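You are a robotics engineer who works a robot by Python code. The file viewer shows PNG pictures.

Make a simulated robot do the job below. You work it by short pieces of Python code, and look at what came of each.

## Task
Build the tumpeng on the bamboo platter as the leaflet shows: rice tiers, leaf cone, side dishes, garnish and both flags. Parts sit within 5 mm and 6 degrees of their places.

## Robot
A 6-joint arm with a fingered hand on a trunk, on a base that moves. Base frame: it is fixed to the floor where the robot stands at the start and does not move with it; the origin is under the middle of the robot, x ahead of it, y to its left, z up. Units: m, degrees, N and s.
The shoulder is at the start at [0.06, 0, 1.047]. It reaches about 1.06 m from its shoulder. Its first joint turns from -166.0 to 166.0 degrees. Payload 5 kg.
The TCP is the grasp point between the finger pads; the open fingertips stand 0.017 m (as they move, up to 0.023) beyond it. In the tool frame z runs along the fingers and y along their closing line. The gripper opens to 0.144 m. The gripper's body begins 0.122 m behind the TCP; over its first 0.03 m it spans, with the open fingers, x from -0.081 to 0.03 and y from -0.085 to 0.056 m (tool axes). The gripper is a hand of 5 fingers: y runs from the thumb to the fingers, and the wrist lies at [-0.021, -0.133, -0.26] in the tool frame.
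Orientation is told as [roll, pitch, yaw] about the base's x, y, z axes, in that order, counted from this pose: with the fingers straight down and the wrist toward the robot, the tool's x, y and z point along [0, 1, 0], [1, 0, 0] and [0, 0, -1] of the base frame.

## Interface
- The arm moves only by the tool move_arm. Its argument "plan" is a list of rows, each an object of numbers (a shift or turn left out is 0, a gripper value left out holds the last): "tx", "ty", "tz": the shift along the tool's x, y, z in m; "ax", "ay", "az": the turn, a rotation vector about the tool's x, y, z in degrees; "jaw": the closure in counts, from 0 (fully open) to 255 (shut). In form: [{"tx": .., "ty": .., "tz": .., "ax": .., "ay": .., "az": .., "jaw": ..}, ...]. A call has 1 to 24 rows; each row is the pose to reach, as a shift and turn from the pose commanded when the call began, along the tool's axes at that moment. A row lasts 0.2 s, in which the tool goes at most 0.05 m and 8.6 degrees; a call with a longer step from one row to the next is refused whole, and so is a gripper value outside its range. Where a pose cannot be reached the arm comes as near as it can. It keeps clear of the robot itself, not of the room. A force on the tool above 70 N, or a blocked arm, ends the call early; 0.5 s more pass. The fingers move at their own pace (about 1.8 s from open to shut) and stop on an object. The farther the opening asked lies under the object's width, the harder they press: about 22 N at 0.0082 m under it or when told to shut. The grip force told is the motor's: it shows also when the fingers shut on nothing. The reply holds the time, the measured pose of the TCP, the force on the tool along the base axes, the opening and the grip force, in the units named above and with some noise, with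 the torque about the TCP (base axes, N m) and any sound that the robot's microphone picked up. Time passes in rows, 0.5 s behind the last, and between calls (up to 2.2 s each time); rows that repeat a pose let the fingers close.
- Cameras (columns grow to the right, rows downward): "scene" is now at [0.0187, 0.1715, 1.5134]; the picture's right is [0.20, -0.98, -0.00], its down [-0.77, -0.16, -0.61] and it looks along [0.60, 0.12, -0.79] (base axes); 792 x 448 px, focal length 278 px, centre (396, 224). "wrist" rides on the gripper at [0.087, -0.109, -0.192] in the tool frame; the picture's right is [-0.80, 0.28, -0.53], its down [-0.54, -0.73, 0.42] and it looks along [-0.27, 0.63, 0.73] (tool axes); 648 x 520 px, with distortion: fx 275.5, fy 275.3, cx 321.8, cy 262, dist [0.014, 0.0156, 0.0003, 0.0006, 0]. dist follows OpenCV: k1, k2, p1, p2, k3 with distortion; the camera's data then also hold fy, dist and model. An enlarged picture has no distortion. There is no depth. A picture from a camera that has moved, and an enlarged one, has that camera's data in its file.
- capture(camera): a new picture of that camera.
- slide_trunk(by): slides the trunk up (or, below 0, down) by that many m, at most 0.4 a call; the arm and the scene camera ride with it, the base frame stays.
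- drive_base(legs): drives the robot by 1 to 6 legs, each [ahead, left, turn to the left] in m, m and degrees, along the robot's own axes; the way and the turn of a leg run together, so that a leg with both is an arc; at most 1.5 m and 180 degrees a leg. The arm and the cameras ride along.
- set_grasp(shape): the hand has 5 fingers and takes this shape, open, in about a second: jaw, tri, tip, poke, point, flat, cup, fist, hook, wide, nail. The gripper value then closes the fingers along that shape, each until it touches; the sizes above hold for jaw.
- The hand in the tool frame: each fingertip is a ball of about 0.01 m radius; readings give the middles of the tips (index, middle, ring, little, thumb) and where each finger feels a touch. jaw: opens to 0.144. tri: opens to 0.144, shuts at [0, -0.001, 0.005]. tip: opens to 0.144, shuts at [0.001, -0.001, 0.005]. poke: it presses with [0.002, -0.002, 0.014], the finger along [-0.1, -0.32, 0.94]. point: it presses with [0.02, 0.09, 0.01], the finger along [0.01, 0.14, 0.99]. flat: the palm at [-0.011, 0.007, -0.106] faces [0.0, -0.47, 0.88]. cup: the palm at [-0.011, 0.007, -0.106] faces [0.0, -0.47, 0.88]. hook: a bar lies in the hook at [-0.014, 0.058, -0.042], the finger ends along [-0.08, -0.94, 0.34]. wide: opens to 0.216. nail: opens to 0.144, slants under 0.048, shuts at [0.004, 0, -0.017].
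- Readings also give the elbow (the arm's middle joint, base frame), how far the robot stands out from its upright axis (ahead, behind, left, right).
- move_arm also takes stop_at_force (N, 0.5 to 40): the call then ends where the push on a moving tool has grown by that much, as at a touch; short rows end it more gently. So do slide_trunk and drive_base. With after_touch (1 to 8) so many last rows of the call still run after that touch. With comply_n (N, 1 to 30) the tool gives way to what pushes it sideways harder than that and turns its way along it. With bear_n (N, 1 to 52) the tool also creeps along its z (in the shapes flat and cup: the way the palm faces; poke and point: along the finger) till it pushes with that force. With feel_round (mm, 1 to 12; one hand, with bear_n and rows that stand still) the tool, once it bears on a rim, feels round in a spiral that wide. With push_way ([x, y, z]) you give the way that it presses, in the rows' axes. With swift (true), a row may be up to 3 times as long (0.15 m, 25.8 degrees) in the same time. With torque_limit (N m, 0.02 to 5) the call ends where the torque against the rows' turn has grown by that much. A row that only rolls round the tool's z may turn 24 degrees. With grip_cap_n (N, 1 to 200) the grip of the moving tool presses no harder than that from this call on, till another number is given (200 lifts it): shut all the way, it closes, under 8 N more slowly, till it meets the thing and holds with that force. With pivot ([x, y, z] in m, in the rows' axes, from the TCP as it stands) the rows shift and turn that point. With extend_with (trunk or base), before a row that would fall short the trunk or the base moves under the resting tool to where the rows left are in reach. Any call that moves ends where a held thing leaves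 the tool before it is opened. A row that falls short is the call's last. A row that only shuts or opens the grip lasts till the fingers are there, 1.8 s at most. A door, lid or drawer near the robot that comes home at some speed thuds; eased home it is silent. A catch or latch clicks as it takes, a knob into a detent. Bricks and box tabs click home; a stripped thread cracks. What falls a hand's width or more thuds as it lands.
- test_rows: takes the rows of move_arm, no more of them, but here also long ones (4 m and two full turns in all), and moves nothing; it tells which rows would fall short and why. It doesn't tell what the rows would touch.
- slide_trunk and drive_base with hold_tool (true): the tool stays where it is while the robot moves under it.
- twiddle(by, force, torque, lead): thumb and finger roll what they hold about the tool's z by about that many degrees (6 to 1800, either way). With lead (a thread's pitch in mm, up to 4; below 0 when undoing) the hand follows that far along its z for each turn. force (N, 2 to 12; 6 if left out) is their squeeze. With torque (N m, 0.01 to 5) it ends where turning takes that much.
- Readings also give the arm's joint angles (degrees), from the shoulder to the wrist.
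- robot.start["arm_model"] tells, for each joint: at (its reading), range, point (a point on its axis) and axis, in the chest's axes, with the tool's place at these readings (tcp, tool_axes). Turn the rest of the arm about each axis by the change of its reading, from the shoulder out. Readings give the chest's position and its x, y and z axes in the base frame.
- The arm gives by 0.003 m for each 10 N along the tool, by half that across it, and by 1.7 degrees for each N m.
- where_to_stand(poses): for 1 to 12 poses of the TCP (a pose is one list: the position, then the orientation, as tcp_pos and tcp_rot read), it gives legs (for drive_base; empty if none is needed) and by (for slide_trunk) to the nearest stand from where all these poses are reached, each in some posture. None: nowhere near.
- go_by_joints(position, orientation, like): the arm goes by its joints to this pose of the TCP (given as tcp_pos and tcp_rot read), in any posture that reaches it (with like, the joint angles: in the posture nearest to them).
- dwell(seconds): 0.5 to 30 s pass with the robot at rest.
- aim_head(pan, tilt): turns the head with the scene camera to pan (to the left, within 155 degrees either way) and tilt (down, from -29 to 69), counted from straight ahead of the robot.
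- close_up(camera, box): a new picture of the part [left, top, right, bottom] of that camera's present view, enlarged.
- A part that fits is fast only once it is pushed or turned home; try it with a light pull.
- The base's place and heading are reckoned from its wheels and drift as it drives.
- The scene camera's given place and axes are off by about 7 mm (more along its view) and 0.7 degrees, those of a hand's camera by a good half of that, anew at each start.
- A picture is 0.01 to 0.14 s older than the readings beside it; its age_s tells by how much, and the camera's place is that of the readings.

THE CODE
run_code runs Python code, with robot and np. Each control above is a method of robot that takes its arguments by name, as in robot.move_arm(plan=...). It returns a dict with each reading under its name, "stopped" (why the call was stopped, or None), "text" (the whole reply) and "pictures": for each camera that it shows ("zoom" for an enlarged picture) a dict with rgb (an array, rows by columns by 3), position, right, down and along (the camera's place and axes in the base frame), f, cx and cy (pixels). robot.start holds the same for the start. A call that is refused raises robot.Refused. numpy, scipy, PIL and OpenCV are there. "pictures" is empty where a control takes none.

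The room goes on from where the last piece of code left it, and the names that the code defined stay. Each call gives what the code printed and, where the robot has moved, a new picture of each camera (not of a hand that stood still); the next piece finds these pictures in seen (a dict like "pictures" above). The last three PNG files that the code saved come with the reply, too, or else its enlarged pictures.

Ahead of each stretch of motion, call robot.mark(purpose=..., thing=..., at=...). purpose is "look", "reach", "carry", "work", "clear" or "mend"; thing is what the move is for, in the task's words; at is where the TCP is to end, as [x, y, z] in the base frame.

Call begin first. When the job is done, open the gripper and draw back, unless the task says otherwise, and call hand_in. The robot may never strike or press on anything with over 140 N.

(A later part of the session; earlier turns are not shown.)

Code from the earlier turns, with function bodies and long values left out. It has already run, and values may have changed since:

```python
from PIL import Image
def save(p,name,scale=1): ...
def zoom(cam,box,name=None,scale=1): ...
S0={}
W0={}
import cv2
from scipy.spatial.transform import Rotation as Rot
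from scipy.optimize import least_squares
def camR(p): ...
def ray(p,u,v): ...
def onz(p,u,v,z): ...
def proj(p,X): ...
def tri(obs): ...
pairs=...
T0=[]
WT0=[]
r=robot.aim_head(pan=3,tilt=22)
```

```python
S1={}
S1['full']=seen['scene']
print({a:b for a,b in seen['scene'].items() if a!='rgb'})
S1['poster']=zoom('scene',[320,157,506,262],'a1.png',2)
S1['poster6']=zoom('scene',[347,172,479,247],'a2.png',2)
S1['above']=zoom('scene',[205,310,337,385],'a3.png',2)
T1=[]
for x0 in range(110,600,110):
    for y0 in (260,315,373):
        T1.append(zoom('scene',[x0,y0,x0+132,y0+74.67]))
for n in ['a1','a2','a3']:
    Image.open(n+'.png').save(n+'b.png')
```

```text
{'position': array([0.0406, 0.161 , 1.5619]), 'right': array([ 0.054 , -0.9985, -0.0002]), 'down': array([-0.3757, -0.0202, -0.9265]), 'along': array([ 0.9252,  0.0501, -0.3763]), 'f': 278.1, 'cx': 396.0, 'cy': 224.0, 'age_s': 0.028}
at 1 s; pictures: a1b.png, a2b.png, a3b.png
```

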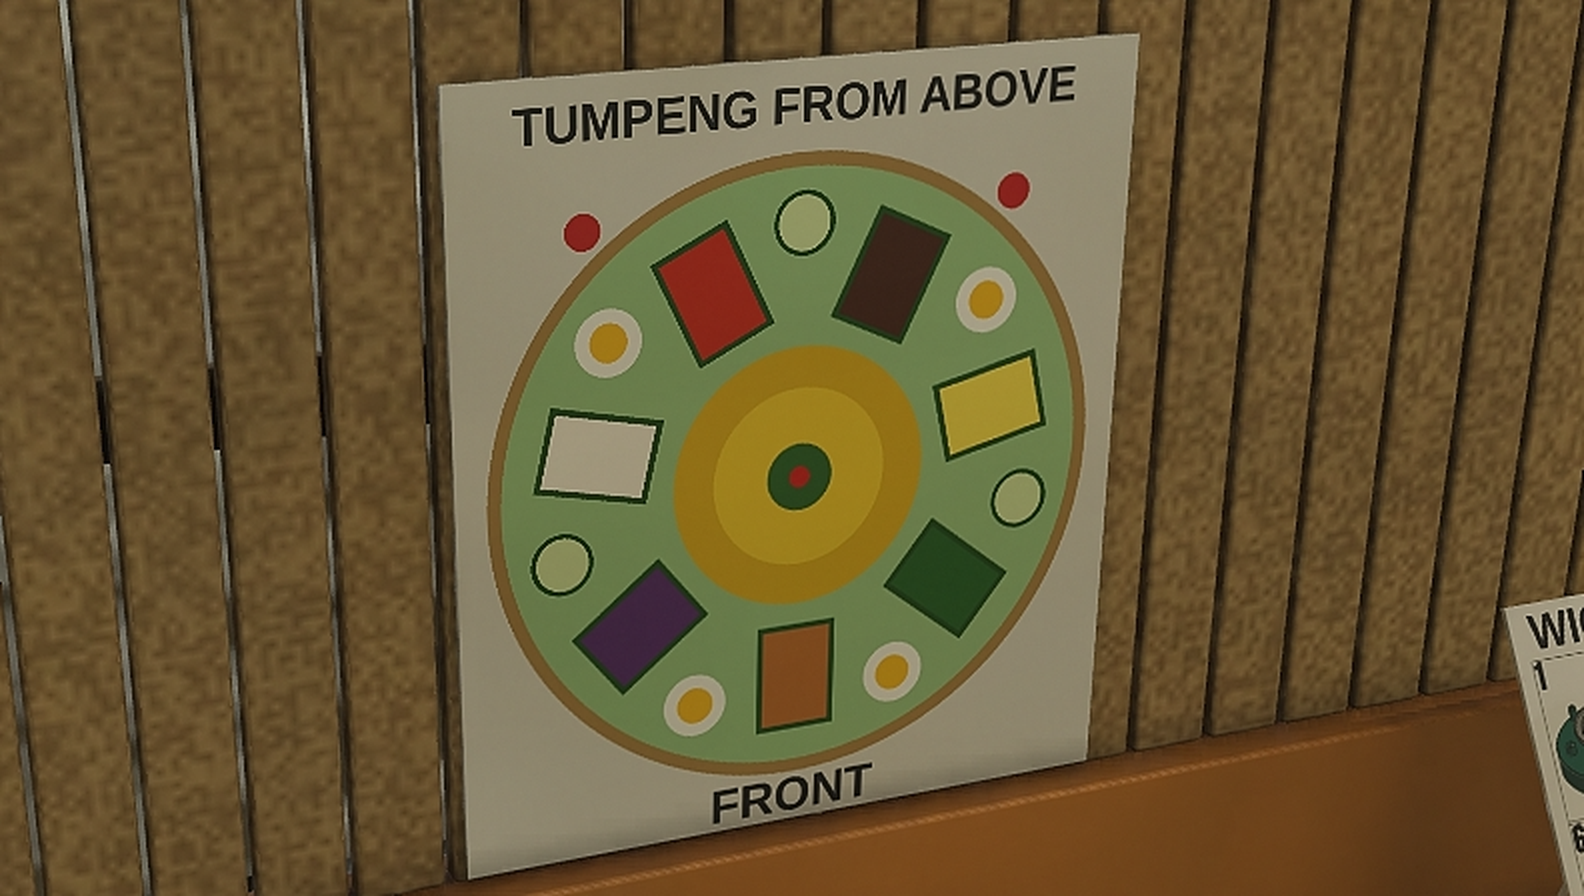

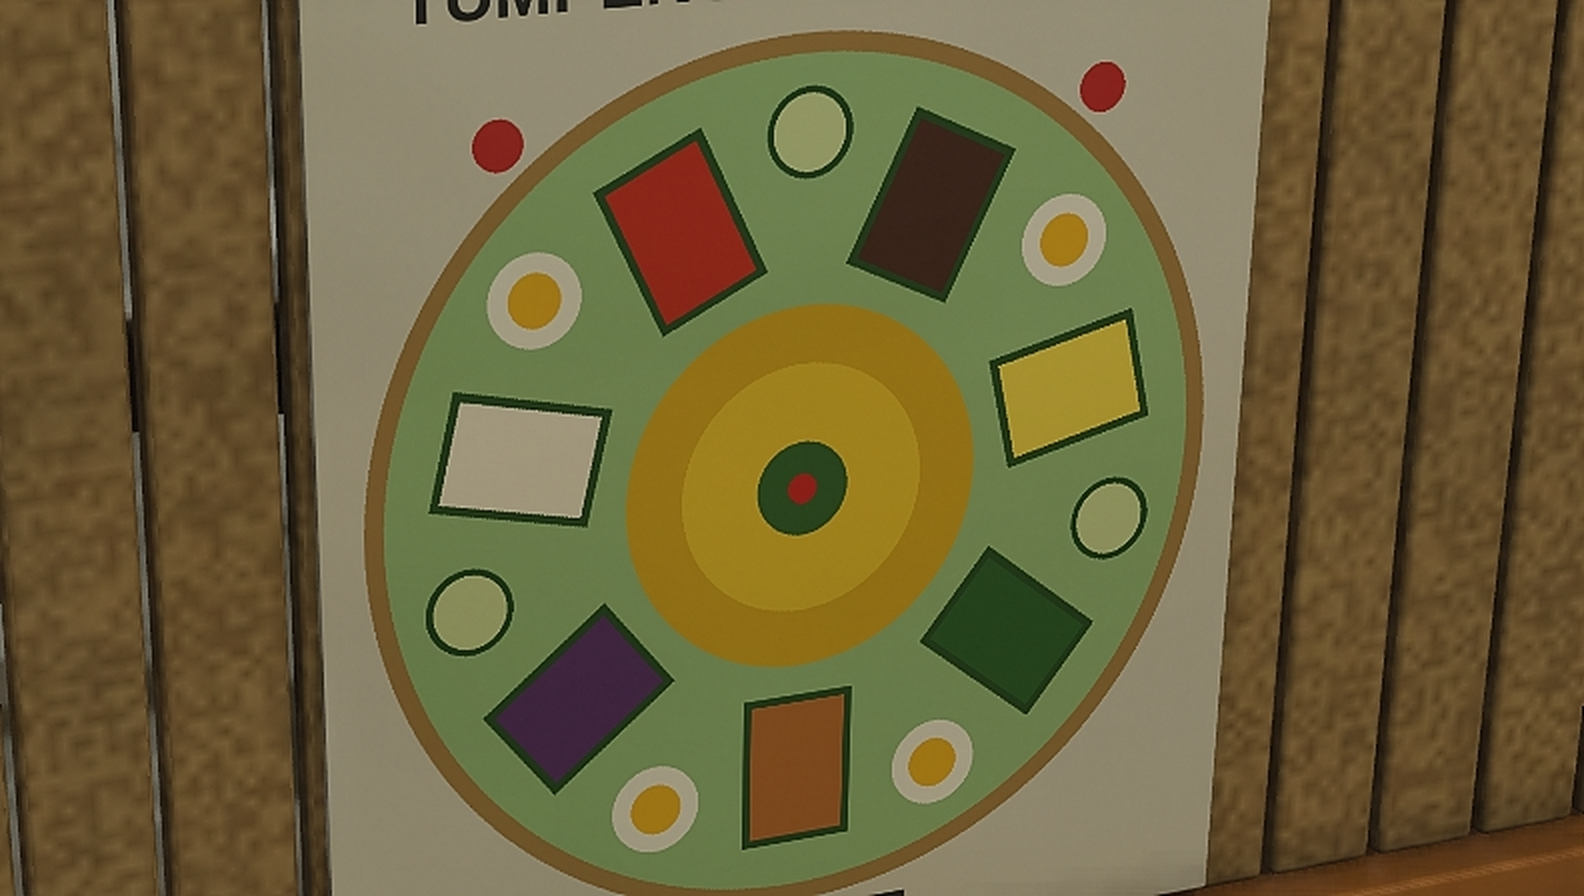

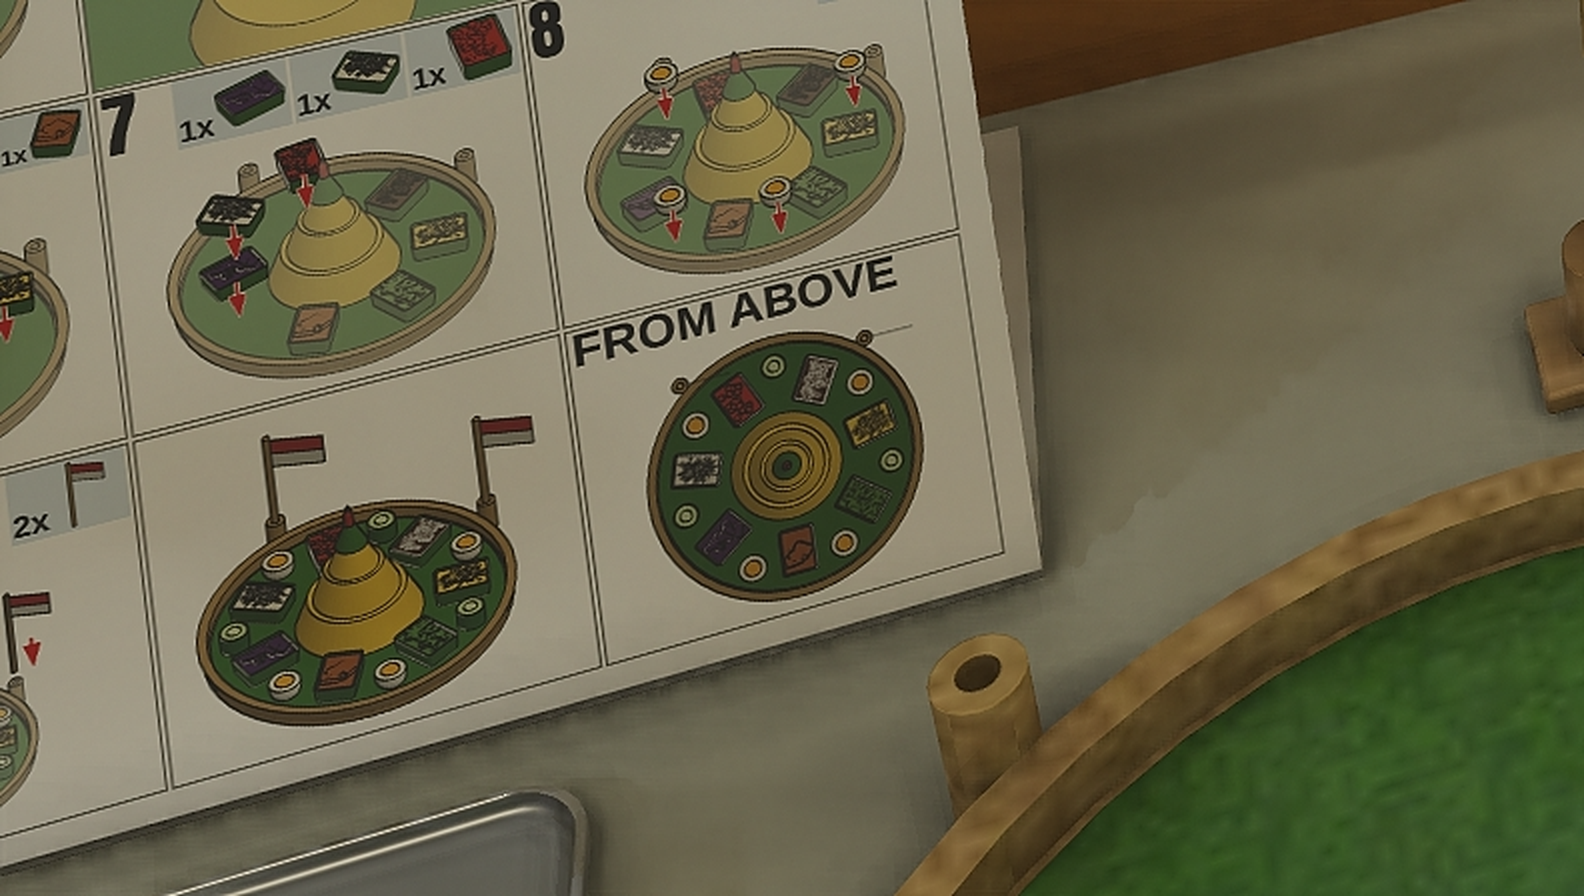

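```python
from scipy import ndimage as ndi
def h2(pt): return ((pt[0]+0.5)/2-0.5,(pt[1]+0.5)/2-0.5)
p=S1['poster6']
dish_px={'orange':[(744,703),(852,686),(848,831),(742,850)],'green':[(920,642),(989,546),(1093,622),(1026,714)],'yellow':[(1008,467),(989,361),(1133,308),(1148,415)],
'brown':[(946,302),(847,262),(918,107),(1016,149)],'red':[(768,272),(664,336),(593,193),(701,128)],'white':[(613,409),(587,527),(429,513),(454,392)],'purple':[(605,603),(674,680),(555,795),(484,719)]}
garn_px={'e_fr':(932,761.5),'c_r':(1109,517.5),'e_br':(1064,239.5),'c_b':(810.5,131.5),'e_bl':(534,300.5),'c_l':(469.5,612),'e_fl':(655,809)}
flag_px={'L':(497.5,146),'R':(1103,86.5)}
cen=(802,488.5)
def poster_xy(q,pt,p=p):
    R=Rot.from_euler('ZYX',q[:3],degrees=True).as_matrix()
    n=R[:,0]; o,d=ray(p,*h2(pt)); o0,d0=ray(S1['poster6'],*h2(cen)); C=o0+d0*1.2
    X=o+d*((C-o)@n)/(d@n); return np.array([-(X-C)@R[:,1],(X-C)@R[:,2]])
pc=[(440,85),(1139,33),(1087,760),(469,879)]
def res(q):
    r=[]
    D=[np.array([poster_xy(q,c) for c in v]) for v in dish_px.values()]
    rd=np.array([np.linalg.norm(d.mean(0)) for d in D]); r+=list(rd-rd.mean())
    G=np.array([poster_xy(q,c) for c in garn_px.values()]); rg=np.linalg.norm(G,axis=1); r+=list(rg-rg.mean())
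    P=np.array([poster_xy(q,c,S1['poster']) for c in pc])
    r+=[P[0,1]-P[1,1],P[0,0]-P[3,0],P[1,0]-P[2,0],P[2,1]-P[3,1]]
    return np.array(r)*1000
s=least_squares(res,[20,0,0]); q=s.x; print(q,s.fun)
# rim outer / inner radius from the colour edges
im=p['rgb'].astype(float)
R=Rot.from_euler('ZYX',q,degrees=True).as_matrix(); o0,d0=ray(p,*h2(cen)); C=o0+d0*1.2
def pimg(p,xy): return proj(p,C+np.outer(-xy[:,0],R[:,1])+np.outer(xy[:,1],R[:,2]))
rs=np.arange(0,0.22,0.0002); prof=[]
for a in np.arange(-60,240,3):
    uv=pimg(p,np.outer(rs,[np.cos(np.radians(a)),np.sin(np.radians(a))]))
    prof.append(np.stack([ndi.map_coordinates(im[...,c],[uv[:,1],uv[:,0]],order=1,mode='nearest') for c in range(3)],1))
pm=np.median(np.array(prof),0); g=np.linalg.norm(np.gradient(pm,axis=0),axis=1)
from scipy.signal import find_peaks
pk,_=find_peaks(g,height=2,distance=8); print('edges',rs[pk],g[pk])
for k,v in dish_px.items():
    d=np.array([poster_xy(q,c) for c in v]); m=d.mean(0)
    e=[d[(i+1)%4]-d[i] for i in range(4)]
    print(k,np.linalg.norm(m).round(4),np.degrees(np.arctan2(m[1],m[0])).round(2),[round(float(np.linalg.norm(x)),4) for x in e],round(np.degrees(np.arctan2(*(e[1]-e[3])[::-1])),1))
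for k,v in {**garn_px,**flag_px}.items():
    m=poster_xy(q,v); print(k,np.linalg.norm(m).round(4),np.degrees(np.arctan2(m[1],m[0])).round(2))
```

```text
[24.4741  0.2102 -0.1958] [ 0.0619  0.0714  0.236   0.3267 -0.1278 -0.3745 -0.1938 -0.2672  0.1173  0.2351  0.1219  0.0592 -0.0015 -0.2648 -0.0454  0.333  -0.2668  0.0281]
edges [0.0058 0.0178 0.0472 0.0686 0.0824 0.084  0.0894 0.1412 0.1584 0.1654 0.216  0.2188] [10.5146 33.523   7.2381  6.2625 34.6326 20.6372  2.5874  2.2081 11.6183 22.6258  3.7981  8.3902]
orange 0.1106 -89.89 [0.0438, 0.0596, 0.0438, 0.0599] -90.0
green 0.1106 -38.49 [0.0439, 0.0594, 0.0433, 0.0593] -38.8
yellow 0.1108 12.9 [0.0432, 0.0603, 0.0435, 0.0596] 12.6
brown 0.1109 64.08 [0.0441, 0.0591, 0.0436, 0.0594] 64.2
red 0.1104 115.47 [0.0435, 0.0597, 0.0438, 0.0595] 116.0
white 0.1102 167.04 [0.0436, 0.0599, 0.0437, 0.0599] 167.1
purple 0.1104 -141.41 [0.0433, 0.06, 0.0436, 0.0597] -141.0
e_fr 0.1304 -64.25
c_r 0.1308 -12.71
e_br 0.1309 38.6
c_b 0.1308 89.8
e_bl 0.1308 141.32
c_l 0.1307 -167.29
e_fl 0.1304 -115.87
L 0.1782 129.97
R 0.1786 49.89
at 1 s; pictures: none, as the robot has not moved
```

```python
S1['above_z']=zoom('scene',[248,332,298,364])
pa=S1['above']
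# leaflet plane from the cell corners (rectangle) + equal radii
cell=[(564,334),(958,235),(1003,551),(608,664)]
gl={'e_fr':(844.5,542.5),'c_r':(891.5,460.5),'e_br':(860,382),'c_b':(774,366.5),'e_bl':(695.5,425.5),'c_l':(686,515.5),'e_fl':(752.5,568.5)}
cl=(786.5,465.5)
def leaf_xy(q,pt):
    R=Rot.from_euler('ZYX',q[:3],degrees=True).as_matrix()
    n=R[:,0]; o,d=ray(pa,*h2(pt)); o0,d0=ray(pa,*h2(cl)); C=o0+d0*1.0
    X=o+d*((C-o)@n)/(d@n); return np.array([-(X-C)@R[:,1],(X-C)@R[:,2]])
def res(q):
    G=np.array([leaf_xy(q,c) for c in gl.values()]); rg=np.linalg.norm(G-G.mean(0),axis=1); r=list((rg-rg.mean())*2)
    P=np.array([leaf_xy(q,c) for c in cell])
    r+=[P[0,1]-P[1,1],P[0,0]-P[3,0],P[1,0]-P[2,0],P[2,1]-P[3,1]]
    return np.array(r)*1000
s=least_squares(res,[20,30,0]); ql=s.x; print(ql,s.fun)
R=Rot.from_euler('ZYX',ql,degrees=True).as_matrix(); o0,d0=ray(pa,*h2(cl)); C=o0+d0*1.0
G=np.array([leaf_xy(ql,c) for c in gl.values()]); c0=G.mean(0); print(c0,np.linalg.norm(G-c0,axis=1))
N=1100; sc=0.11/N
xx,yy=np.meshgrid((np.arange(N)-N/2)*sc+c0[0],-(np.arange(N)-N/2)*sc+c0[1])
pz=S1['above_z']
uv=proj(pz,C+np.outer(-xx.ravel(),R[:,1])+np.outer(yy.ravel(),R[:,2]))
rect=cv2.remap(pz['rgb'],uv[:,0].reshape(N,N).astype('f4'),uv[:,1].reshape(N,N).astype('f4'),cv2.INTER_CUBIC)
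save(np.clip(rect*1.6,0,255).astype('u1'),'a1.png')
pol=cv2.warpPolar(rect,(550,1260),(N/2,N/2),550,cv2.WARP_POLAR_LINEAR)
pm=np.median(pol.astype(float),0); 
for i in range(0,550,1):
    if 0<i<549 and pm[i].sum()<pm[i-1].sum() and pm[i].sum()<=pm[i+1].sum(): print(i,pm[i].round(),end='; ')
save(np.clip(pol.transpose(1,0,2)*1.6,0,255).astype('u1'),'a2.png')
```

```text
[24.7456 29.2421 -0.0669] [-0.0525 -0.0383  0.0365 -0.0655 -0.006  -0.0901  0.216   0.1908 -0.1286  0.0183  0.0949]
[ 0.0001 -0.    ] [0.0247 0.0247 0.0247 0.0247 0.0247 0.0247 0.0248]
1 [45. 33. 29.]; 4 [45. 34. 30.]; 7 [44. 34. 30.]; 10 [39. 37. 29.]; 21 [41. 55. 31.]; 25 [41. 54. 33.]; 31 [38. 42. 26.]; 50 [67. 55. 24.]; 61 [66. 52. 22.]; 70 [102.  80.  31.]; 72 [101.  79.  30.]; 74 [100.  79.  30.]; 76 [100.  79.  30.]; 88 [63. 50. 21.]; 101 [60. 48. 20.]; 113 [97. 77. 31.]; 117 [97. 77. 30.]; 131 [40. 44. 27.]; 138 [43. 59. 33.]; 140 [43. 59. 32.]; 142 [43. 58. 32.]; 147 [43. 58. 33.]; 149 [43. 57. 33.]; 152 [42. 57. 32.]; 159 [43. 56. 32.]; 168 [44. 57. 33.]; 183 [43. 57. 33.]; 194 [43. 57. 33.]; 207 [43. 57. 33.]; 215 [43. 56. 32.]; 220 [44. 55. 33.]; 229 [45. 56. 33.]; 242 [49. 58. 33.]; 251 [49. 58. 33.]; 254 [48. 58. 33.]; 261 [43. 56. 32.]; 267 [42. 56. 32.]; 274 [43. 58. 32.]; 276 [42. 58. 32.]; 297 [37. 37. 28.]; 310 [90. 70. 40.]; 319 [60. 50. 32.]; 333 [152. 144. 122.]; 350 [152. 144. 122.]; 356 [152. 144. 122.]; 366 [152. 144. 122.]; 373 [152. 144. 121.]; 378 [152. 144. 121.]; 398 [152. 143. 120.]; 400 [152. 144. 120.]; 404 [152. 144. 120.]; 407 [152. 143. 121.]; 409 [152. 143. 120.]; 412 [152. 143. 120.]; 426 [152. 143. 120.]; 445 [151. 143. 120.]; 450 [151. 143. 120.]; 454 [151. 142. 119.]; 464 [151. 142. 119.]; 466 [150. 142. 119.]; 471 [146. 138. 117.]; 474 [146. 139. 116.]; 491 [151.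 142. 119.]; 495 [150. 142. 119.]; 499 [149. 141. 119.]; 501 [149. 141. 118.]; 506 [148. 141. 118.]; 508 [148. 140. 118.]; 512 [147. 140. 117.]; 516 [148. 139. 117.]; 520 [148. 140. 117.]; 523 [148. 140. 116.]; 525 [148. 140. 116.]; 528 [146. 139. 116.]; 530 [146. 139. 116.]; 532 [146. 138. 116.]; 534 [145. 138. 115.]; 537 [144. 137. 115.]; 540 [144. 136. 114.]; 545 [144. 136. 113.]; 547 [143. 135. 113.];
at 1 s; pictures: a1.png, a2.png
```

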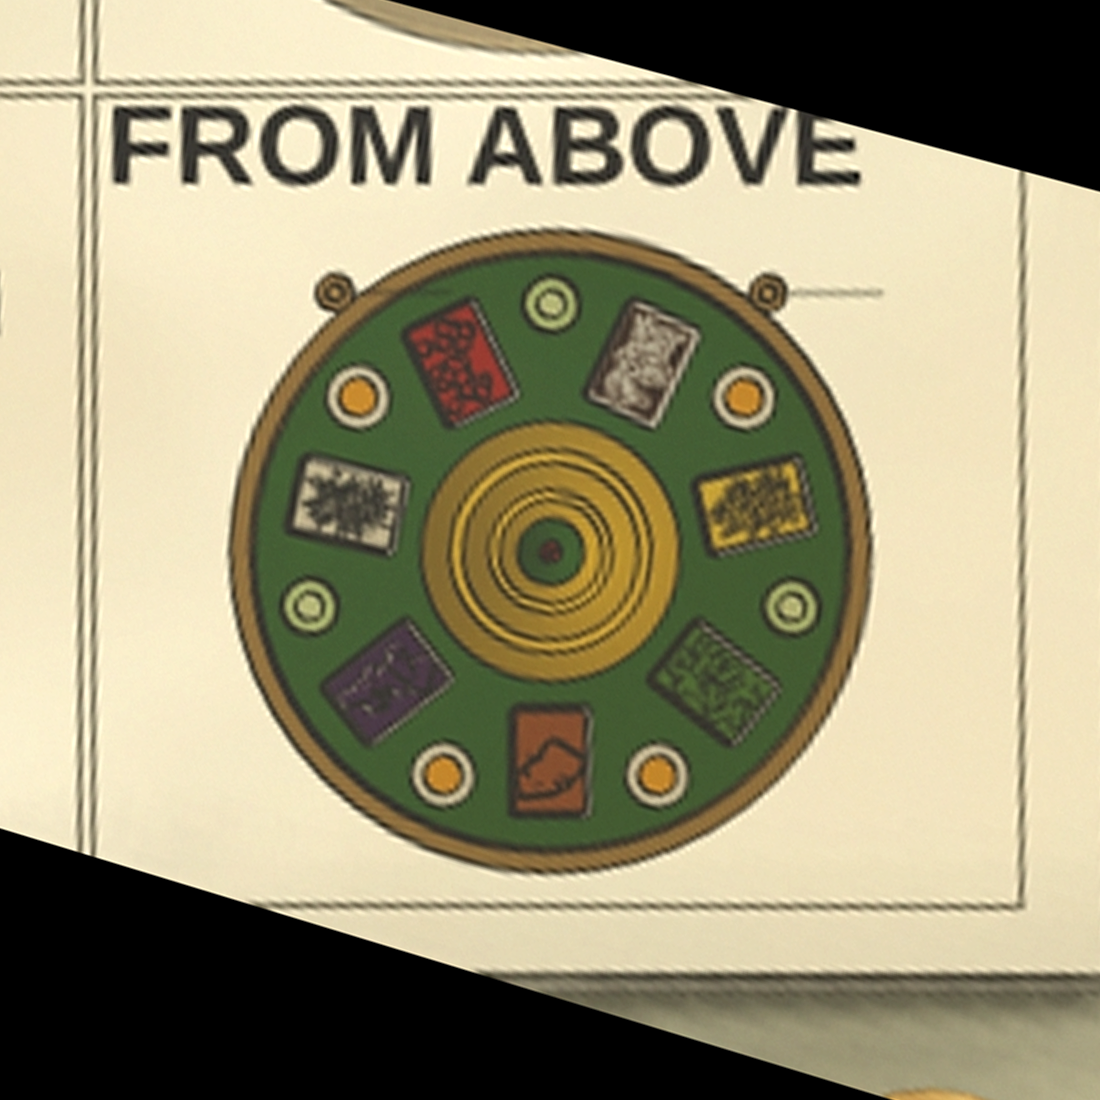

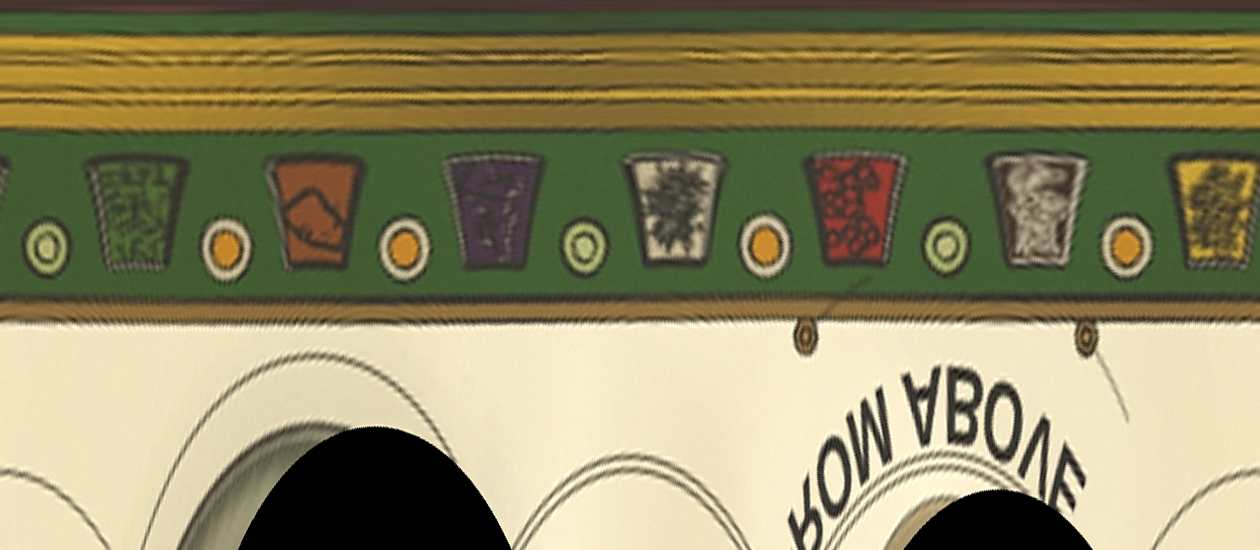

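```python
R0=np.array([[0,1,0],[1,0,0],[0,0,-1.]])
def Rtool(rpy): return Rot.from_euler('xyz',rpy,degrees=True).as_matrix()@R0
def rpy_of(R): return Rot.from_matrix(R@R0.T).as_euler('xyz',degrees=True)
AM=robot.start['arm_model']
JI=[0,1,3,4,5,6]
def fk(qs,chest=None):
    chest=np.array(robot.start['chest position']) if chest is None else chest
    R=np.eye(3);t=np.zeros(3);pts=[]
    for j,qq in zip(JI,qs):
        a=np.array(AM['axis'][j]);a=a/np.linalg.norm(a);p0=np.array(AM['point'][j])
        pts.append(R@p0+t+chest)
        Rj=Rot.from_rotvec(a*np.radians(qq-AM['at'][j])).as_matrix()
        t=R@(p0-Rj@p0)+t;R=R@Rj
    return R@np.array(AM['tcp'])+t+chest,R@np.array(AM['tool_axes']).T,np.array(pts)
QL=np.array([AM['range'][j] for j in JI])
def ik(P,R,q0,chest=None):
    def f(q):
        p,r,_=fk(q,chest); return np.r_[(p-P)*1000,Rot.from_matrix(r@R.T).as_rotvec()*300]
    s=least_squares(f,np.clip(q0,QL[:,0]+.1,QL[:,1]-.1),bounds=(QL[:,0],QL[:,1]),max_nfev=40)
    return s.x,np.linalg.norm(s.fun)
Q0=np.array([AM['at'][j] for j in JI])
print(fk(Q0))
def sweep(P,yaws,q):
    out=[]
    for y in yaws:
        q,e=ik(np.array(P),Rtool([0,0,y]),q); out.append((y,q.round(),round(e,1)))
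    return out
for P in ([0.52,0.32,0.86],[0.86,0.02,0.86],[0.3,0.65,0.86]):
    q=Q0
    for s_ in np.linspace(0,1,8):
        q,e=ik(np.array([0.459,-0.242,1.05])*(1-s_)+s_*np.array(P),Rtool([0,0,24*s_]),q)
    print(P)
    for o in sweep(P,range(24,215,10),q)[::2]+sweep(P,range(24,-175,-10),q)[::2]: print(o)
```

```text
(array([ 0.457 , -0.2408,  1.0529]), array([[ 0.0006,  1.    , -0.0002],
       [ 1.    , -0.0006, -0.0003],
       [-0.0003, -0.0002, -1.    ]]), array([[ 0.0592,  0.0009,  0.8737],
       [ 0.0592,  0.0009,  1.0454],
       [ 0.0379,  0.0221,  1.4   ],
       [ 0.135 , -0.0745,  1.3975],
       [ 0.3237, -0.2619,  1.3131],
       [ 0.3658, -0.2619,  1.2572]]))
[0.52, 0.32, 0.86]
(24, array([-35.,  12., 124., -42.,  12.,  45.]), np.float64(0.0))
(44, array([-29.,  13., 122.,  41.,  15., -60.]), np.float64(0.0))
(64, array([-24.,  16., 117.,  48.,  32., -94.]), np.float64(0.0))
(84, array([ -21.,   22.,  109.,   39.,   50., -113.]), np.float64(0.0))
(104, array([ -21.,   28.,  100.,   27.,   67., -129.]), np.float64(0.0))
(124, array([ -22.,   34.,   89.,   15.,   83., -144.]), np.float64(0.0))
(144, array([ -24.,   41.,   79.,    1.,   99., -161.]), np.float64(0.0))
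(164, array([ -28.,   44.,   73.,  -11.,  107., -172.]), np.float64(26.4))
(184, array([ -36.,   41.,   78.,  -18.,  101., -172.]), np.float64(90.5))
(204, array([ -43.,   36.,   87.,  -26.,   92., -172.]), np.float64(145.8))
(24, array([-35.,  12., 124., -42.,  12.,  45.]), np.float64(0.0))
(4, array([-41.,  13., 122., -65.,  30.,  79.]), np.float64(0.0))
(-16, array([-46.,  17., 116., -66.,  48.,  89.]), np.float64(0.0))
(-36, array([-48.,  23., 108., -64.,  65.,  96.]), np.float64(0.0))
(-56, array([-49.,  29.,  98., -62.,  82., 101.]), np.float64(0.0))
(-76, array([-47.,  35.,  88., -60.,  97., 105.]), np.float64(0.0))
(-96, array([-45.,  42.,  77., -58., 111., 110.]), np.float64(0.0))
(-116, array([-42.,  47.,  69., -56., 123., 117.]), np.float64(0.0))
(-136, array([-38.,  50.,  63., -51., 131., 127.]), np.float64(0.0))
(-156, array([-34.,  51.,  61., -42., 132., 142.]), np.float64(0.0))
[0.86, 0.02, 0.86]
(24, array([  5.,  50.,  63.,  17.,  43., -58.]), np.float64(0.0))
(44, array([  7.,  58.,  49.,  18.,  63., -84.]), np.float64(0.0))
(64, array([   8.,   78.,   12.,    7.,   95., -104.]), np.float64(3.5))
(84, array([   8.,   78.,   12.,    4.,  105., -126.]), np.float64(37.1))
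(104, array([   7.,   78.,   12.,   -3.,  115., -147.]), np.float64(69.2))
(124, array([   6.,   78.,   12.,  -14.,  125., -170.]), np.float64(96.7))
(144, array([   1.,   71.,   24.,  -18.,  116., -172.]), np.float64(137.7))
(164, array([  -5.,   63.,   40.,  -24.,  103., -172.]), np.float64(195.2))
(184, array([ -11.,   55.,   58.,  -34.,   87., -172.]), np.float64(245.3))
(204, array([ -15.,   49.,   76.,  -49.,   70., -172.]), np.float64(277.3))
(24, array([  5.,  50.,  63.,  17.,  43., -58.]), np.float64(0.0))
(4, array([  1.,  46.,  69.,  -2.,  32., -18.]), np.float64(0.0))
(-16, array([ -3.,  46.,  70., -32.,  36.,  26.]), np.float64(0.0))
(-36, array([ -7.,  49.,  64., -50.,  51.,  51.]), np.float64(0.0))
(-56, array([ -9.,  56.,  52., -59.,  72.,  61.]), np.float64(0.0))
(-76, array([-11.,  73.,  22., -69., 102.,  58.]), np.float64(0.0))
(-96, array([-11.,  78.,  12., -76., 118.,  64.]), np.float64(31.5))
(-116, array([-10.,  78.,  12., -77., 129.,  75.]), np.float64(64.0))
(-136, array([ -9.,  78.,  12., -76., 138.,  87.]), np.float64(92.6))
(-156, array([ -6.,  77.,  12., -71., 144., 100.]), np.float64(114.1))
[0.3, 0.65, 0.86]
(24, array([-77.,  34.,  91., -59.,  49.,  73.]), np.float64(0.0))
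(44, array([-74.,  30.,  96., -50.,  31.,  55.]), np.float64(0.0))
(64, array([-69.,  29.,  98., -15.,  19.,   9.]), np.float64(0.0))
(84, array([-64.,  31.,  95.,  26.,  26., -53.]), np.float64(0.0))
(104, array([-61.,  35.,  88.,  33.,  42., -86.]), np.float64(0.0))
(124, array([ -59.,   42.,   77.,   27.,   62., -106.]), np.float64(0.0))
(144, array([ -58.,   50.,   63.,   16.,   82., -124.]), np.float64(0.0))
(164, array([ -59.,   61.,   43.,    2.,  106., -144.]), np.float64(0.0))
(184, array([ -61.,   78.,   12.,  -21.,  139., -170.]), np.float64(7.7))
(204, array([ -66.,   63.,   38.,  -18.,  120., -172.]), np.float64(66.5))
(24, array([-77.,  34.,  91., -59.,  49.,  73.]), np.float64(0.0))
(4, array([-80.,  39.,  81., -62.,  68.,  81.]), np.float64(0.0))
(-16, array([-81.,  47.,  68., -64.,  88.,  85.]), np.float64(0.0))
(-36, array([-80.,  57.,  51., -68., 111.,  85.]), np.float64(0.0))
(-56, array([-79.,  74.,  20., -86., 146.,  72.]), np.float64(0.0))
(-76, array([-76.,  76.,  15., -93., 164.,  73.]), np.float64(23.7))
(-96, array([-74.,  74.,  19., -82., 164.,  93.]), np.float64(41.7))
(-116, array([-70.,  74.,  18., -70., 164., 113.]), np.float64(48.7))
(-136, array([-67.,  77.,  13., -58., 164., 133.]), np.float64(44.2))
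(-156, array([-64.,  78.,  12., -38., 152., 162.]), np.float64(30.3))
at 1 s; pictures: none, as the robot has not moved
```

```python
CAL={'scene':np.zeros(6),'wrist':np.zeros(6)}
def camname(p): return 'scene' if p['rgb'].shape[1]==792 else 'wrist'
def cor(p,c=None):
    c=CAL[camname(p)] if c is None else c
    R=camR(p); U,_,Vt=np.linalg.svd(R); R=U@Vt
    q=dict(p); q['position']=np.array(p['position'])+R@c[:3]
    R2=R@Rot.from_rotvec(c[3:]).as_matrix(); q['right'],q['down'],q['along']=R2.T
    return q
def samp(im,uv): 
    return np.stack([ndi.map_coordinates(im[...,c].astype(float),[uv[:,1]-.5,uv[:,0]-.5],order=1,mode='nearest') for c in range(3)],1)
def ortho(p,C,half,res=0.0002,ax=None):
    n=int(round(2*half/res)); g=(np.arange(n)+.5-n/2)*res
    a,b=(np.array([0,-1.,0]),np.array([-1.,0,0])) if ax is None else ax
    A,B=np.meshgrid(g,g); X=C+np.outer(A.ravel(),a)+np.outer(B.ravel(),b)
    uv=proj(p,X).astype('f4')-.5
    im=cv2.remap(p['rgb'],uv[:,0].reshape(n,n),uv[:,1].reshape(n,n),cv2.INTER_LINEAR)
    return im,X.reshape(n,n,3)
def blob(p,C,kind,half,dbg=None):
    pc=cor(p); im,X=ortho(pc,np.array(C),half); f=cv2.GaussianBlur(im.astype('f4'),(0,0),1.0); r,g,b=f[...,0],f[...,1],f[...,2]
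    if kind=='dark':
        v=r+g; n=v.shape[0]; lo=np.percentile(v,2); hi=np.percentile(v,70); m=v<lo+0.45*(hi-lo)
    elif kind=='yolk': m=((r-b)>0.42*r)&(r>g*1.12)&(r>70)
    elif kind=='cuc':
        m=(g>r*1.03)&(g>0.62*np.percentile(g[(g>r*1.05)],90) if (g>r*1.05).any() else False)&(g-b>0.17*g)
        m=ndi.binary_fill_holes(m)
    m=ndi.binary_opening(m,iterations=2)
    L,n=ndi.label(m); best=None
    for i in range(1,n+1):
        mm=L==i; A=mm.sum()
        if A<150 or mm[0].any() or mm[-1].any() or mm[:,0].any() or mm[:,-1].any(): continue
        P=X[mm]; c=P.mean(0); ev=np.sqrt(np.linalg.eigvalsh(np.cov(P[:,:2].T)))*2
        fill=A*0.0002**2/(np.pi*ev[0]*ev[1])
        if ev[0]/ev[1]<0.85 or fill<0.97: continue
        d=np.linalg.norm(c-C)
        if best is None or d<best[0]: best=(d,c,ev,mm)
    if dbg is not None:
        v=im.copy()
        if best is not None: v[best[3]^ndi.binary_erosion(best[3])]=(255,0,255)
        dbg.append(cv2.resize(v,(160,160)))
    if best is None: return None
    return proj(pc,best[1])[0],best[2]
def pick(tiles,C):
    b=None
    for t in tiles:
        uv=proj(cor(t),C)[0]; h,w=t['rgb'].shape[:2]; m=min(uv[0],w-uv[0],uv[1],h-uv[1])
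        if m>15 and (b is None or m>b[0]): b=(m,t)
    return None if b is None else b[1]
def sheet(ims,name,cols=8):
    if not ims: return
    ims=list(ims)+[np.zeros_like(ims[0])]*((-len(ims))%cols)
    save(np.vstack([np.hstack(ims[i:i+cols]) for i in range(0,len(ims),cols)]),name)
FE={'big':([0.8611,0.0221,0.8765],'dark',.018),'mid':([0.7194,-0.0569,0.8775],'dark',.018),
'cuc1':([0.5722,-0.0375,0.8493],'cuc',.032),'egg1':([0.5256,-0.0622,0.8477],'yolk',.025),'egg2':([0.5709,-0.1045,0.8495],'yolk',.025),'egg3':([0.5735,-0.1925,0.8532],'yolk',.025),
'cuc2':([0.6336,-0.2008,0.8559],'cuc',.032),'egg4':([0.6497,-0.2423,0.8571],'yolk',.025),'cuc3':([0.5945,-0.2583,0.8601],'cuc',.032),
'sL':([0.6145,0.5133,0.87],'dark',.012),'sR':([0.7254,0.2623,0.87],'dark',.012)}
FE={k:[np.array(v[0]),v[1],v[2]] for k,v in FE.items()}
OBS=[];dbg=[]
for vn,tiles in (('s0',T0),('s1',T1),('w0',WT0)):
    for k,(C,kind,half) in FE.items():
        t=pick(tiles,C)
        if t is None: continue
        o=blob(t,C,kind,half,dbg)
        if o is not None: OBS.append((vn,k,t,o[0])); print(vn,k,o[1])
sheet(dbg,'a1.png',11)
```

```text
s0 big [0.0056 0.0057]
s0 mid [0.0057 0.0057]
s0 cuc1 [0.0172 0.0172]
s0 egg1 [0.0122 0.0123]
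s0 egg2 [0.0122 0.0123]
s0 egg3 [0.0121 0.0122]
s0 cuc2 [0.017  0.0172]
s0 egg4 [0.0121 0.0123]
s0 cuc3 [0.0169 0.017 ]
s0 sL [0.0052 0.0053]
s0 sR [0.0052 0.0053]
s1 big [0.0057 0.0058]
s1 mid [0.0057 0.0058]
s1 cuc1 [0.0173 0.0173]
s1 egg1 [0.0123 0.0124]
s1 egg2 [0.0123 0.0124]
s1 egg3 [0.0122 0.0123]
s1 cuc2 [0.0172 0.0173]
s1 egg4 [0.0122 0.0124]
s1 cuc3 [0.017  0.0172]
s1 sL [0.0052 0.0054]
s1 sR [0.0053 0.0054]
w0 big [0.0056 0.0056]
w0 mid [0.0055 0.0056]
w0 cuc1 [0.0169 0.017 ]
w0 egg1 [0.012 0.012]
w0 egg2 [0.0119 0.0119]
w0 egg3 [0.0117 0.0118]
w0 cuc2 [0.0167 0.0169]
w0 egg4 [0.0117 0.0118]
w0 cuc3 [0.0165 0.0165]
at 1 s; pictures: a1.png
```

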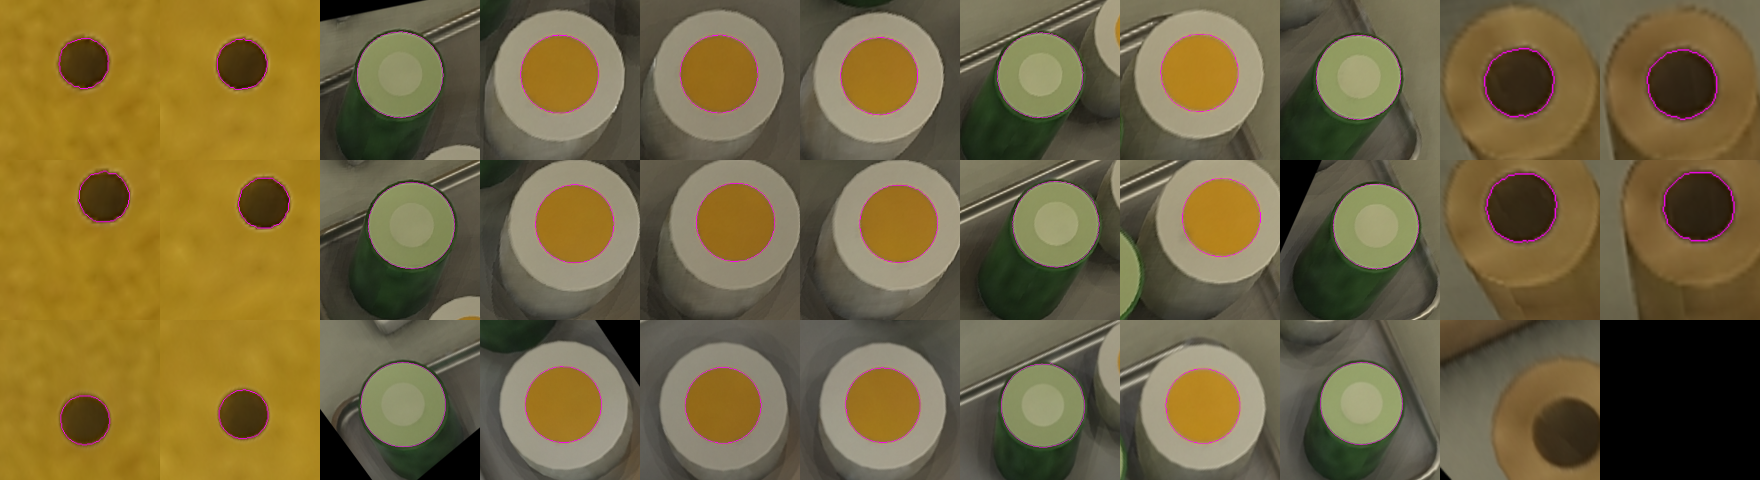

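```python
t=pick(WT0,FE['sR'][0]); o=blob(t,FE['sR'][0],'dark',0.02); print(o)
if o is not None: OBS.append(('w0','sR',t,o[0]))
SAMEZ=[['egg1','egg2','egg3','egg4'],['cuc1','cuc2','cuc3'],['sL','sR']]
VC={}
def BA(verbose=True,sv_t=0.0004,sv_r=0.06):
    names=sorted({o[1] for o in OBS}); views=sorted({o[0] for o in OBS})
    x0=np.r_[CAL['scene'],CAL['wrist'],np.zeros(6*len(views)),np.concatenate([FE[n][0] for n in names])]
    pre=[]
    for vn,k,t,uv in OBS:
        R=camR(t); U,_,Vt=np.linalg.svd(R); R=U@Vt
        o,d=ray({**t,'right':R[:,0],'down':R[:,1],'along':R[:,2]},*uv)
        pre.append((0 if camname(t)=='scene' else 1,views.index(vn),names.index(k),R,o,R.T@d))
    ci=np.array([a[0] for a in pre]);vi=np.array([a[1] for a in pre]);ni=np.array([a[2] for a in pre])
    Rs=np.array([a[3] for a in pre]);os_=np.array([a[4] for a in pre]);ds=np.array([a[5] for a in pre])
    def f(x,parts=False):
        c=x[:12].reshape(2,6); v=x[12:12+6*len(views)].reshape(-1,6); P=x[12+6*len(views):].reshape(-1,3)
        cc=c[ci]+v[vi]
        o=os_+np.einsum('nij,nj->ni',Rs,cc[:,:3]); d=np.einsum('nij,nj->ni',Rs,Rot.from_rotvec(cc[:,3:]).apply(ds))
        e=P[ni]-o; e=e-d*(e*d).sum(1)[:,None]
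        if parts: return e
        r=[e.ravel()/0.00015,c[0,:3]/[.005,.005,.008],c[0,3:]/np.radians(.5),c[1,:3]/[.003,.003,.005],c[1,3:]/np.radians(.3),(v[:,:3]/sv_t).ravel(),(v[:,3:]/np.radians(sv_r)).ravel()]
        for g in SAMEZ:
            z=np.array([P[names.index(n),2] for n in g if n in names])
            if len(z): r.append((z-z.mean())/0.0002)
        for n,(X,sg) in PRI.items():
            if n in names: r.append((P[names.index(n)]-X)/sg)
        return np.concatenate(r)
    s=least_squares(f,x0,x_scale=0.001); x=s.x
    CAL['scene']=x[:6].copy();CAL['wrist']=x[6:12].copy()
    sd=np.sqrt(np.diag(np.linalg.inv(s.jac.T@s.jac)))
    v=x[12:12+6*len(views)].reshape(-1,6)
    for i,n in enumerate(views): VC[n]=v[i]
    P=x[12+6*len(views):].reshape(-1,3); sP=sd[12+6*len(views):].reshape(-1,3)
    for n,pp in zip(names,P): FE[n][0]=pp.copy()
    if verbose:
        k=np.r_[[1000]*3,[57.3]*3]
        print('cost',s.cost,'rms mm',np.sqrt((f(x,True)**2).sum(1).mean())*1000)
        print('scene',(x[:6]*k).round(2),(sd[:6]*k).round(2));print('wrist',(x[6:12]*k).round(2),(sd[6:12]*k).round(2))
        for n in views: print(' ',n,(VC[n]*k).round(2))
        for n,pp,ss in zip(names,P,sP): print(n,pp,(ss*1000).round(1))
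PRI={}
BA()
robot.mark(purpose='look',thing='bamboo platter and parts',at=[0.459,-0.242,1.053])
r=robot.aim_head(pan=20,tilt=50)
```

```text
None
cost 2.3019563297771053 rms mm 0.01623253135866078
scene [-4.16  5.15 -6.57 -0.01 -0.17  0.19] [3.55 1.4  1.87 0.2  0.14 0.13]
wrist [ 1.37  0.79 -0.76 -0.18  0.17 -0.  ] [2.4  2.22 4.71 0.18 0.24 0.18]
  s0 [-0.   -0.04 -0.06  0.01 -0.   -0.02]
  s1 [-0.02  0.07  0.05 -0.01  0.    0.03]
  w0 [ 0.02  0.01 -0.   -0.01  0.01 -0.  ]
big [0.8735 0.0228 0.8638] [8.8 3.4 7.2]
cuc1 [ 0.5784 -0.0376  0.8341] [6.  3.1 7. ]
cuc2 [ 0.6466 -0.2083  0.8341] [6.6 3.7 7. ]
cuc3 [ 0.6089 -0.2697  0.8341] [6.3 4.  7. ]
egg1 [ 0.5305 -0.0628  0.8321] [5.6 3.1 7. ]
egg2 [ 0.5783 -0.1066  0.8321] [6.  3.2 7. ]
egg3 [ 0.5831 -0.199   0.8321] [6.  3.5 7. ]
egg4 [ 0.6664 -0.2528  0.8322] [6.8 3.9 7. ]
mid [ 0.7295 -0.0577  0.8636] [7.4 3.2 6.9]
sL [0.6243 0.5294 0.8522] [7.8 6.5 8.5]
sR [0.7371 0.2696 0.8522] [8.9 4.3 8.5]
at 3 s; pictures: scene, wrist
```

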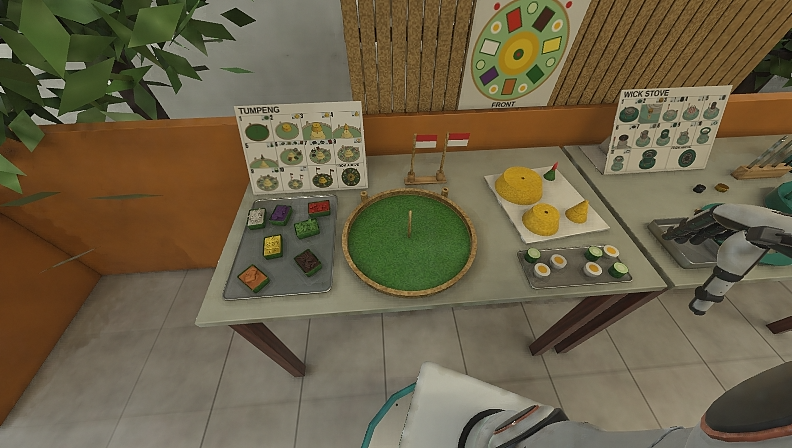

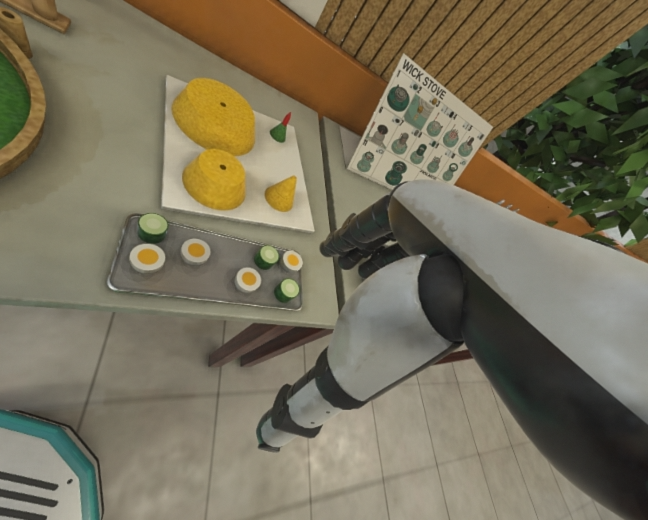

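```python
from scipy.spatial.transform import Slerp
from scipy.interpolate import CubicSpline, PchipInterpolator
LAST={'r':r}
def cur():
    r=LAST['r']; return np.array(r['tcp_pos']),Rtool(r['tcp_rot'])
def curq(): return np.array(LAST['r']['joint angles'])[JI]
def show(r,full=False):
    LAST['r']=r
    if full: print(r['text']); return r
    print('t',r['t'],'pos',r['tcp_pos'],'rot',r['tcp_rot'],'F',r['force'],'T',r['wrist_torque'],'w',r['width'],'gf',r['grasp_force'],'q',r['joint angles'],'stop',r['stopped'])
    known=('t:','tcp_','force:','wrist_torque','width','grasp_force','shape','fingertips','joint angles','elbow','trunk travel','robot x','stands out','chest','head pan')
    for l in r['text'].split('\n'):
        if l.strip() and not l.startswith(known): print('   >',l)
    return r
def rows_from(poses,jaws=None):
    P0,Rc=cur(); rows=[]
    for i,(P,R) in enumerate(poses):
        t=Rc.T@(P-P0); a=Rot.from_matrix(Rc.T@R).as_rotvec(degrees=True)
        row=dict(tx=float(t[0]),ty=float(t[1]),tz=float(t[2]),ax=float(a[0]),ay=float(a[1]),az=float(a[2]))
        if jaws is not None and jaws[i] is not None: row['jaw']=float(jaws[i])
        rows.append(row)
    return rows
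def path(wps,v=0.042,w=7.5,rnd=0.04,ease=True,start=None):
    """wps: list of (pos, rpy). Polyline with rounded corners, eased ends."""
    P0,Rc=cur() if start is None else start
    e0=rpy_of(Rc); X=[np.r_[P0,e0]]
    for P,e in wps:
        e=np.array([0,0,e],float) if np.isscalar(e) else np.array(e,float); X.append(np.r_[P,e])
    X=np.array(X)
    while X[1,5]-X[0,5]>180: X[0,5]+=360
    while X[1,5]-X[0,5]<-180: X[0,5]-=360
    D=[X[0]]
    for i in range(1,len(X)-1):
        a,b,c=X[i-1],X[i],X[i+1]; la=np.linalg.norm((b-a)[:3]); lc=np.linalg.norm((c-b)[:3])
        fa=min(0.5,rnd/max(la,1e-6)); fc=min(0.5,rnd/max(lc,1e-6)); A=b+(a-b)*fa; C=b+(c-b)*fc
        for s in np.linspace(0,1,12): D.append((1-s)**2*A+2*s*(1-s)*b+s*s*C)
    D.append(X[-1]); D=np.array(D); d=np.diff(D,axis=0)
    c=np.r_[0,np.cumsum(np.maximum(np.linalg.norm(d[:,:3],axis=1)/v,np.linalg.norm(d[:,3:],axis=1)/w)+1e-9)]
    T=c[-1]
    if ease:
        n=max(2,int(np.ceil(T+1.6))); sp=np.ones(n); sp[0]=0.5; sp[-1]=0.3
        if n>2: sp[-2]=0.65
    else: n=max(1,int(np.ceil(T))); sp=np.ones(n)
    s=np.cumsum(sp)/sp.sum()*T
    Y=np.stack([np.interp(s,c,D[:,k]) for k in range(6)],1)
    return [(y[:3],Rtool(y[3:])) for y in Y]
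def checkik(poses,q=None):
    q=curq() if q is None else q; worst=0;dq=0;m5=999
    ch=np.array(LAST['r']['chest position'])
    for P,R in poses:
        q2,e=ik(P,R,q,ch); worst=max(worst,e); dq=max(dq,np.abs(q2-q).max()); q=q2; m5=min(m5,abs(q[4]))
    return round(worst,1),round(dq,1),round(m5,1),q.round()
def go(wps,jaw=None,v=0.042,w=7.5,rnd=0.04,ease=True,jaw_from=0,hold=0,dry=False,**kw):
    poses=path(wps,v,w,rnd,ease); poses+= [poses[-1]]*hold
    ck=checkik(poses)
    if dry or ck[0]>1: 
        print('rows',len(poses),'ik',ck)
        if not dry: raise Exception('ik')
        return poses
    k=0
    while k<len(poses):
        n=len(poses)-k; n=n if n<=24 else int(np.ceil(n/np.ceil(n/24)))
        part=poses[k:k+n]
        r=show(robot.move_arm(plan=rows_from(part,[jaw if k+i>=jaw_from else None for i in range(n)]),**kw)); k+=n
        if r['stopped']: break
    return r
def zoom_at(cam,X,mag=6,full=None):
    full=full or robot.capture(camera=cam)['pictures'][cam]
    uv=proj(cor(full),X)[0]; h,w=full['rgb'].shape[:2]
    if not(5<uv[0]<w-5 and 5<uv[1]<h-5) or (np.array(X)-full['position'])@full['along']<0.03: return None
    bw,bh=w/mag,h/mag; x0=np.clip(uv[0]-bw/2,0,w-bw); y0=np.clip(uv[1]-bh/2,0,h-bh)
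    return zoom(cam,[x0,y0,x0+bw,y0+bh])
def observe(cam,vn,names,dbg=None,grow=1.0):
    full=robot.capture(camera=cam)['pictures'][cam]; got=[]
    for k in names:
        C,kind,half=FE[k]
        d=np.linalg.norm(C-full['position']); mag=6 if cam=='scene' else float(np.clip(d/0.07,2,6))
        t=zoom_at(cam,C,mag,full)
        if t is None: continue
        o=blob(t,C,kind,half*grow,dbg)
        if o is not None: OBS.append((vn,k,t,o[0])); got.append(k)
    print(vn,got)
dbg=[]
observe('scene','s2',list(FE),dbg)
observe('wrist','w0',['sR'],dbg,1.5)
S2={}
fs=robot.capture(camera='scene')['pictures']['scene']; S2['full']=fs
T2=[zoom('scene',[x0,y0,x0+132,y0+74.67]) for x0 in range(210,600,100) for y0 in (120,170,220,250)]
robot.mark(purpose='reach',thing='big rice tier',at=[0.874,0.023,0.85])
show(robot.set_grasp(shape='wide'),True)
go([([0.80,-0.015,0.985],0)],jaw=40)
print(LAST['r']['fingertips'])
observe('wrist','w1',list(FE),dbg,1.3)
sheet(dbg,'a1.png',11)
BA()
```

```text
s2 ['big', 'mid', 'cuc1', 'egg1', 'egg2', 'egg3', 'cuc2', 'egg4', 'cuc3', 'sL', 'sR']
w0 []
t: 3.6
tcp_pos: [0.4589, -0.2422, 1.0536]
tcp_rot: [0.0, 0.0, 0.0]
force: [-0.1, 0.6, -0.3]
wrist_torque: [-0.01, 0.0, -0.02]
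width: 0.2137
grasp_force: 0.0
shape: wide
fingertips: [[0.0093, 0.1156, -0.0226], [-0.0158, 0.1169, -0.0231], [-0.0393, 0.1168, -0.0277], [-0.0638, 0.1071, -0.0492], [0.0016, -0.1201, -0.0222]]
joint angles: [44.8, -11.1, 0.0, 118.8, 18.5, 57.9, -77.5]
elbow: [0.0398, 0.0174, 1.4001]
trunk travel left (down, up): [-0.456, 0.134]
robot x, y, heading: [0.0004, 0.0048, -0.1]
stands out: [0.597, 0.319, 0.319, 0.331]
chest position: [-0.0005, 0.0008, 1.0451]
chest axes: [[1.0, 0.0, -0.0003], [0.0, 1.0, 0.0001], [0.0003, -0.0001, 1.0]]
head pan, tilt: [20.0, 50.1]
t 7.1 pos [0.8002, -0.0147, 0.9847] rot [0.0, 0.1, 0.0] F [0.4, -0.7, 0.3] T [0.01, -0.03, -0.03] w 0.1812 gf 0.0 q [3.5, 28.6, 0.0, 79.7, -6.8, 40.4, -16.1] stop None
   > joints allow a turn about the tool's z of: [90.0, -70.0]
[[0.0085, 0.1013, -0.0092], [-0.0166, 0.1009, -0.0069], [-0.0391, 0.1016, -0.0131], [-0.0614, 0.0975, -0.0401], [0.0007, -0.0999, -0.0076]]
w1 ['big', 'mid']
cost 3.090308849577892 rms mm 0.02233298130863909
scene [-4.62  5.11 -6.52 -0.08 -0.1   0.17] [2.43 1.27 1.67 0.12 0.09 0.1 ]
wrist [ 1.82  1.15 -0.92 -0.28  0.17 -0.05] [2.11 1.88 2.42 0.12 0.17 0.12]
  s0 [-0.02 -0.   -0.06  0.    0.   -0.01]
  s1 [-0.03  0.08  0.04 -0.01  0.    0.  ]
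  s2 [ 0.02 -0.04 -0.    0.   -0.01  0.01]
  w0 [ 0.06  0.07  0.1  -0.02  0.02  0.01]
  w1 [-0.03 -0.05 -0.11  0.01 -0.01 -0.01]
big [0.8732 0.0216 0.8625] [2.4 2.6 3.1]
cuc1 [ 0.5779 -0.0386  0.8331] [2.1 2.5 2.6]
cuc2 [ 0.6461 -0.2097  0.833 ] [2.3 2.6 2.6]
cuc3 [ 0.6084 -0.2712  0.8331] [2.2 2.6 2.6]
egg1 [ 0.5299 -0.0638  0.8312] [2.  2.5 2.6]
egg2 [ 0.5778 -0.1078  0.8311] [2.1 2.5 2.6]
egg3 [ 0.5826 -0.2003  0.8311] [2.2 2.6 2.6]
egg4 [ 0.666  -0.2542  0.8311] [2.3 2.6 2.6]
mid [ 0.7293 -0.0589  0.8624] [2.2 2.5 2.7]
sL [0.6244 0.5288 0.8504] [4.1 3.4 4.8]
sR [0.7373 0.2687 0.8504] [4.6 2.6 4.8]
at 7 s; pictures: scene, wrist, a1.png
```

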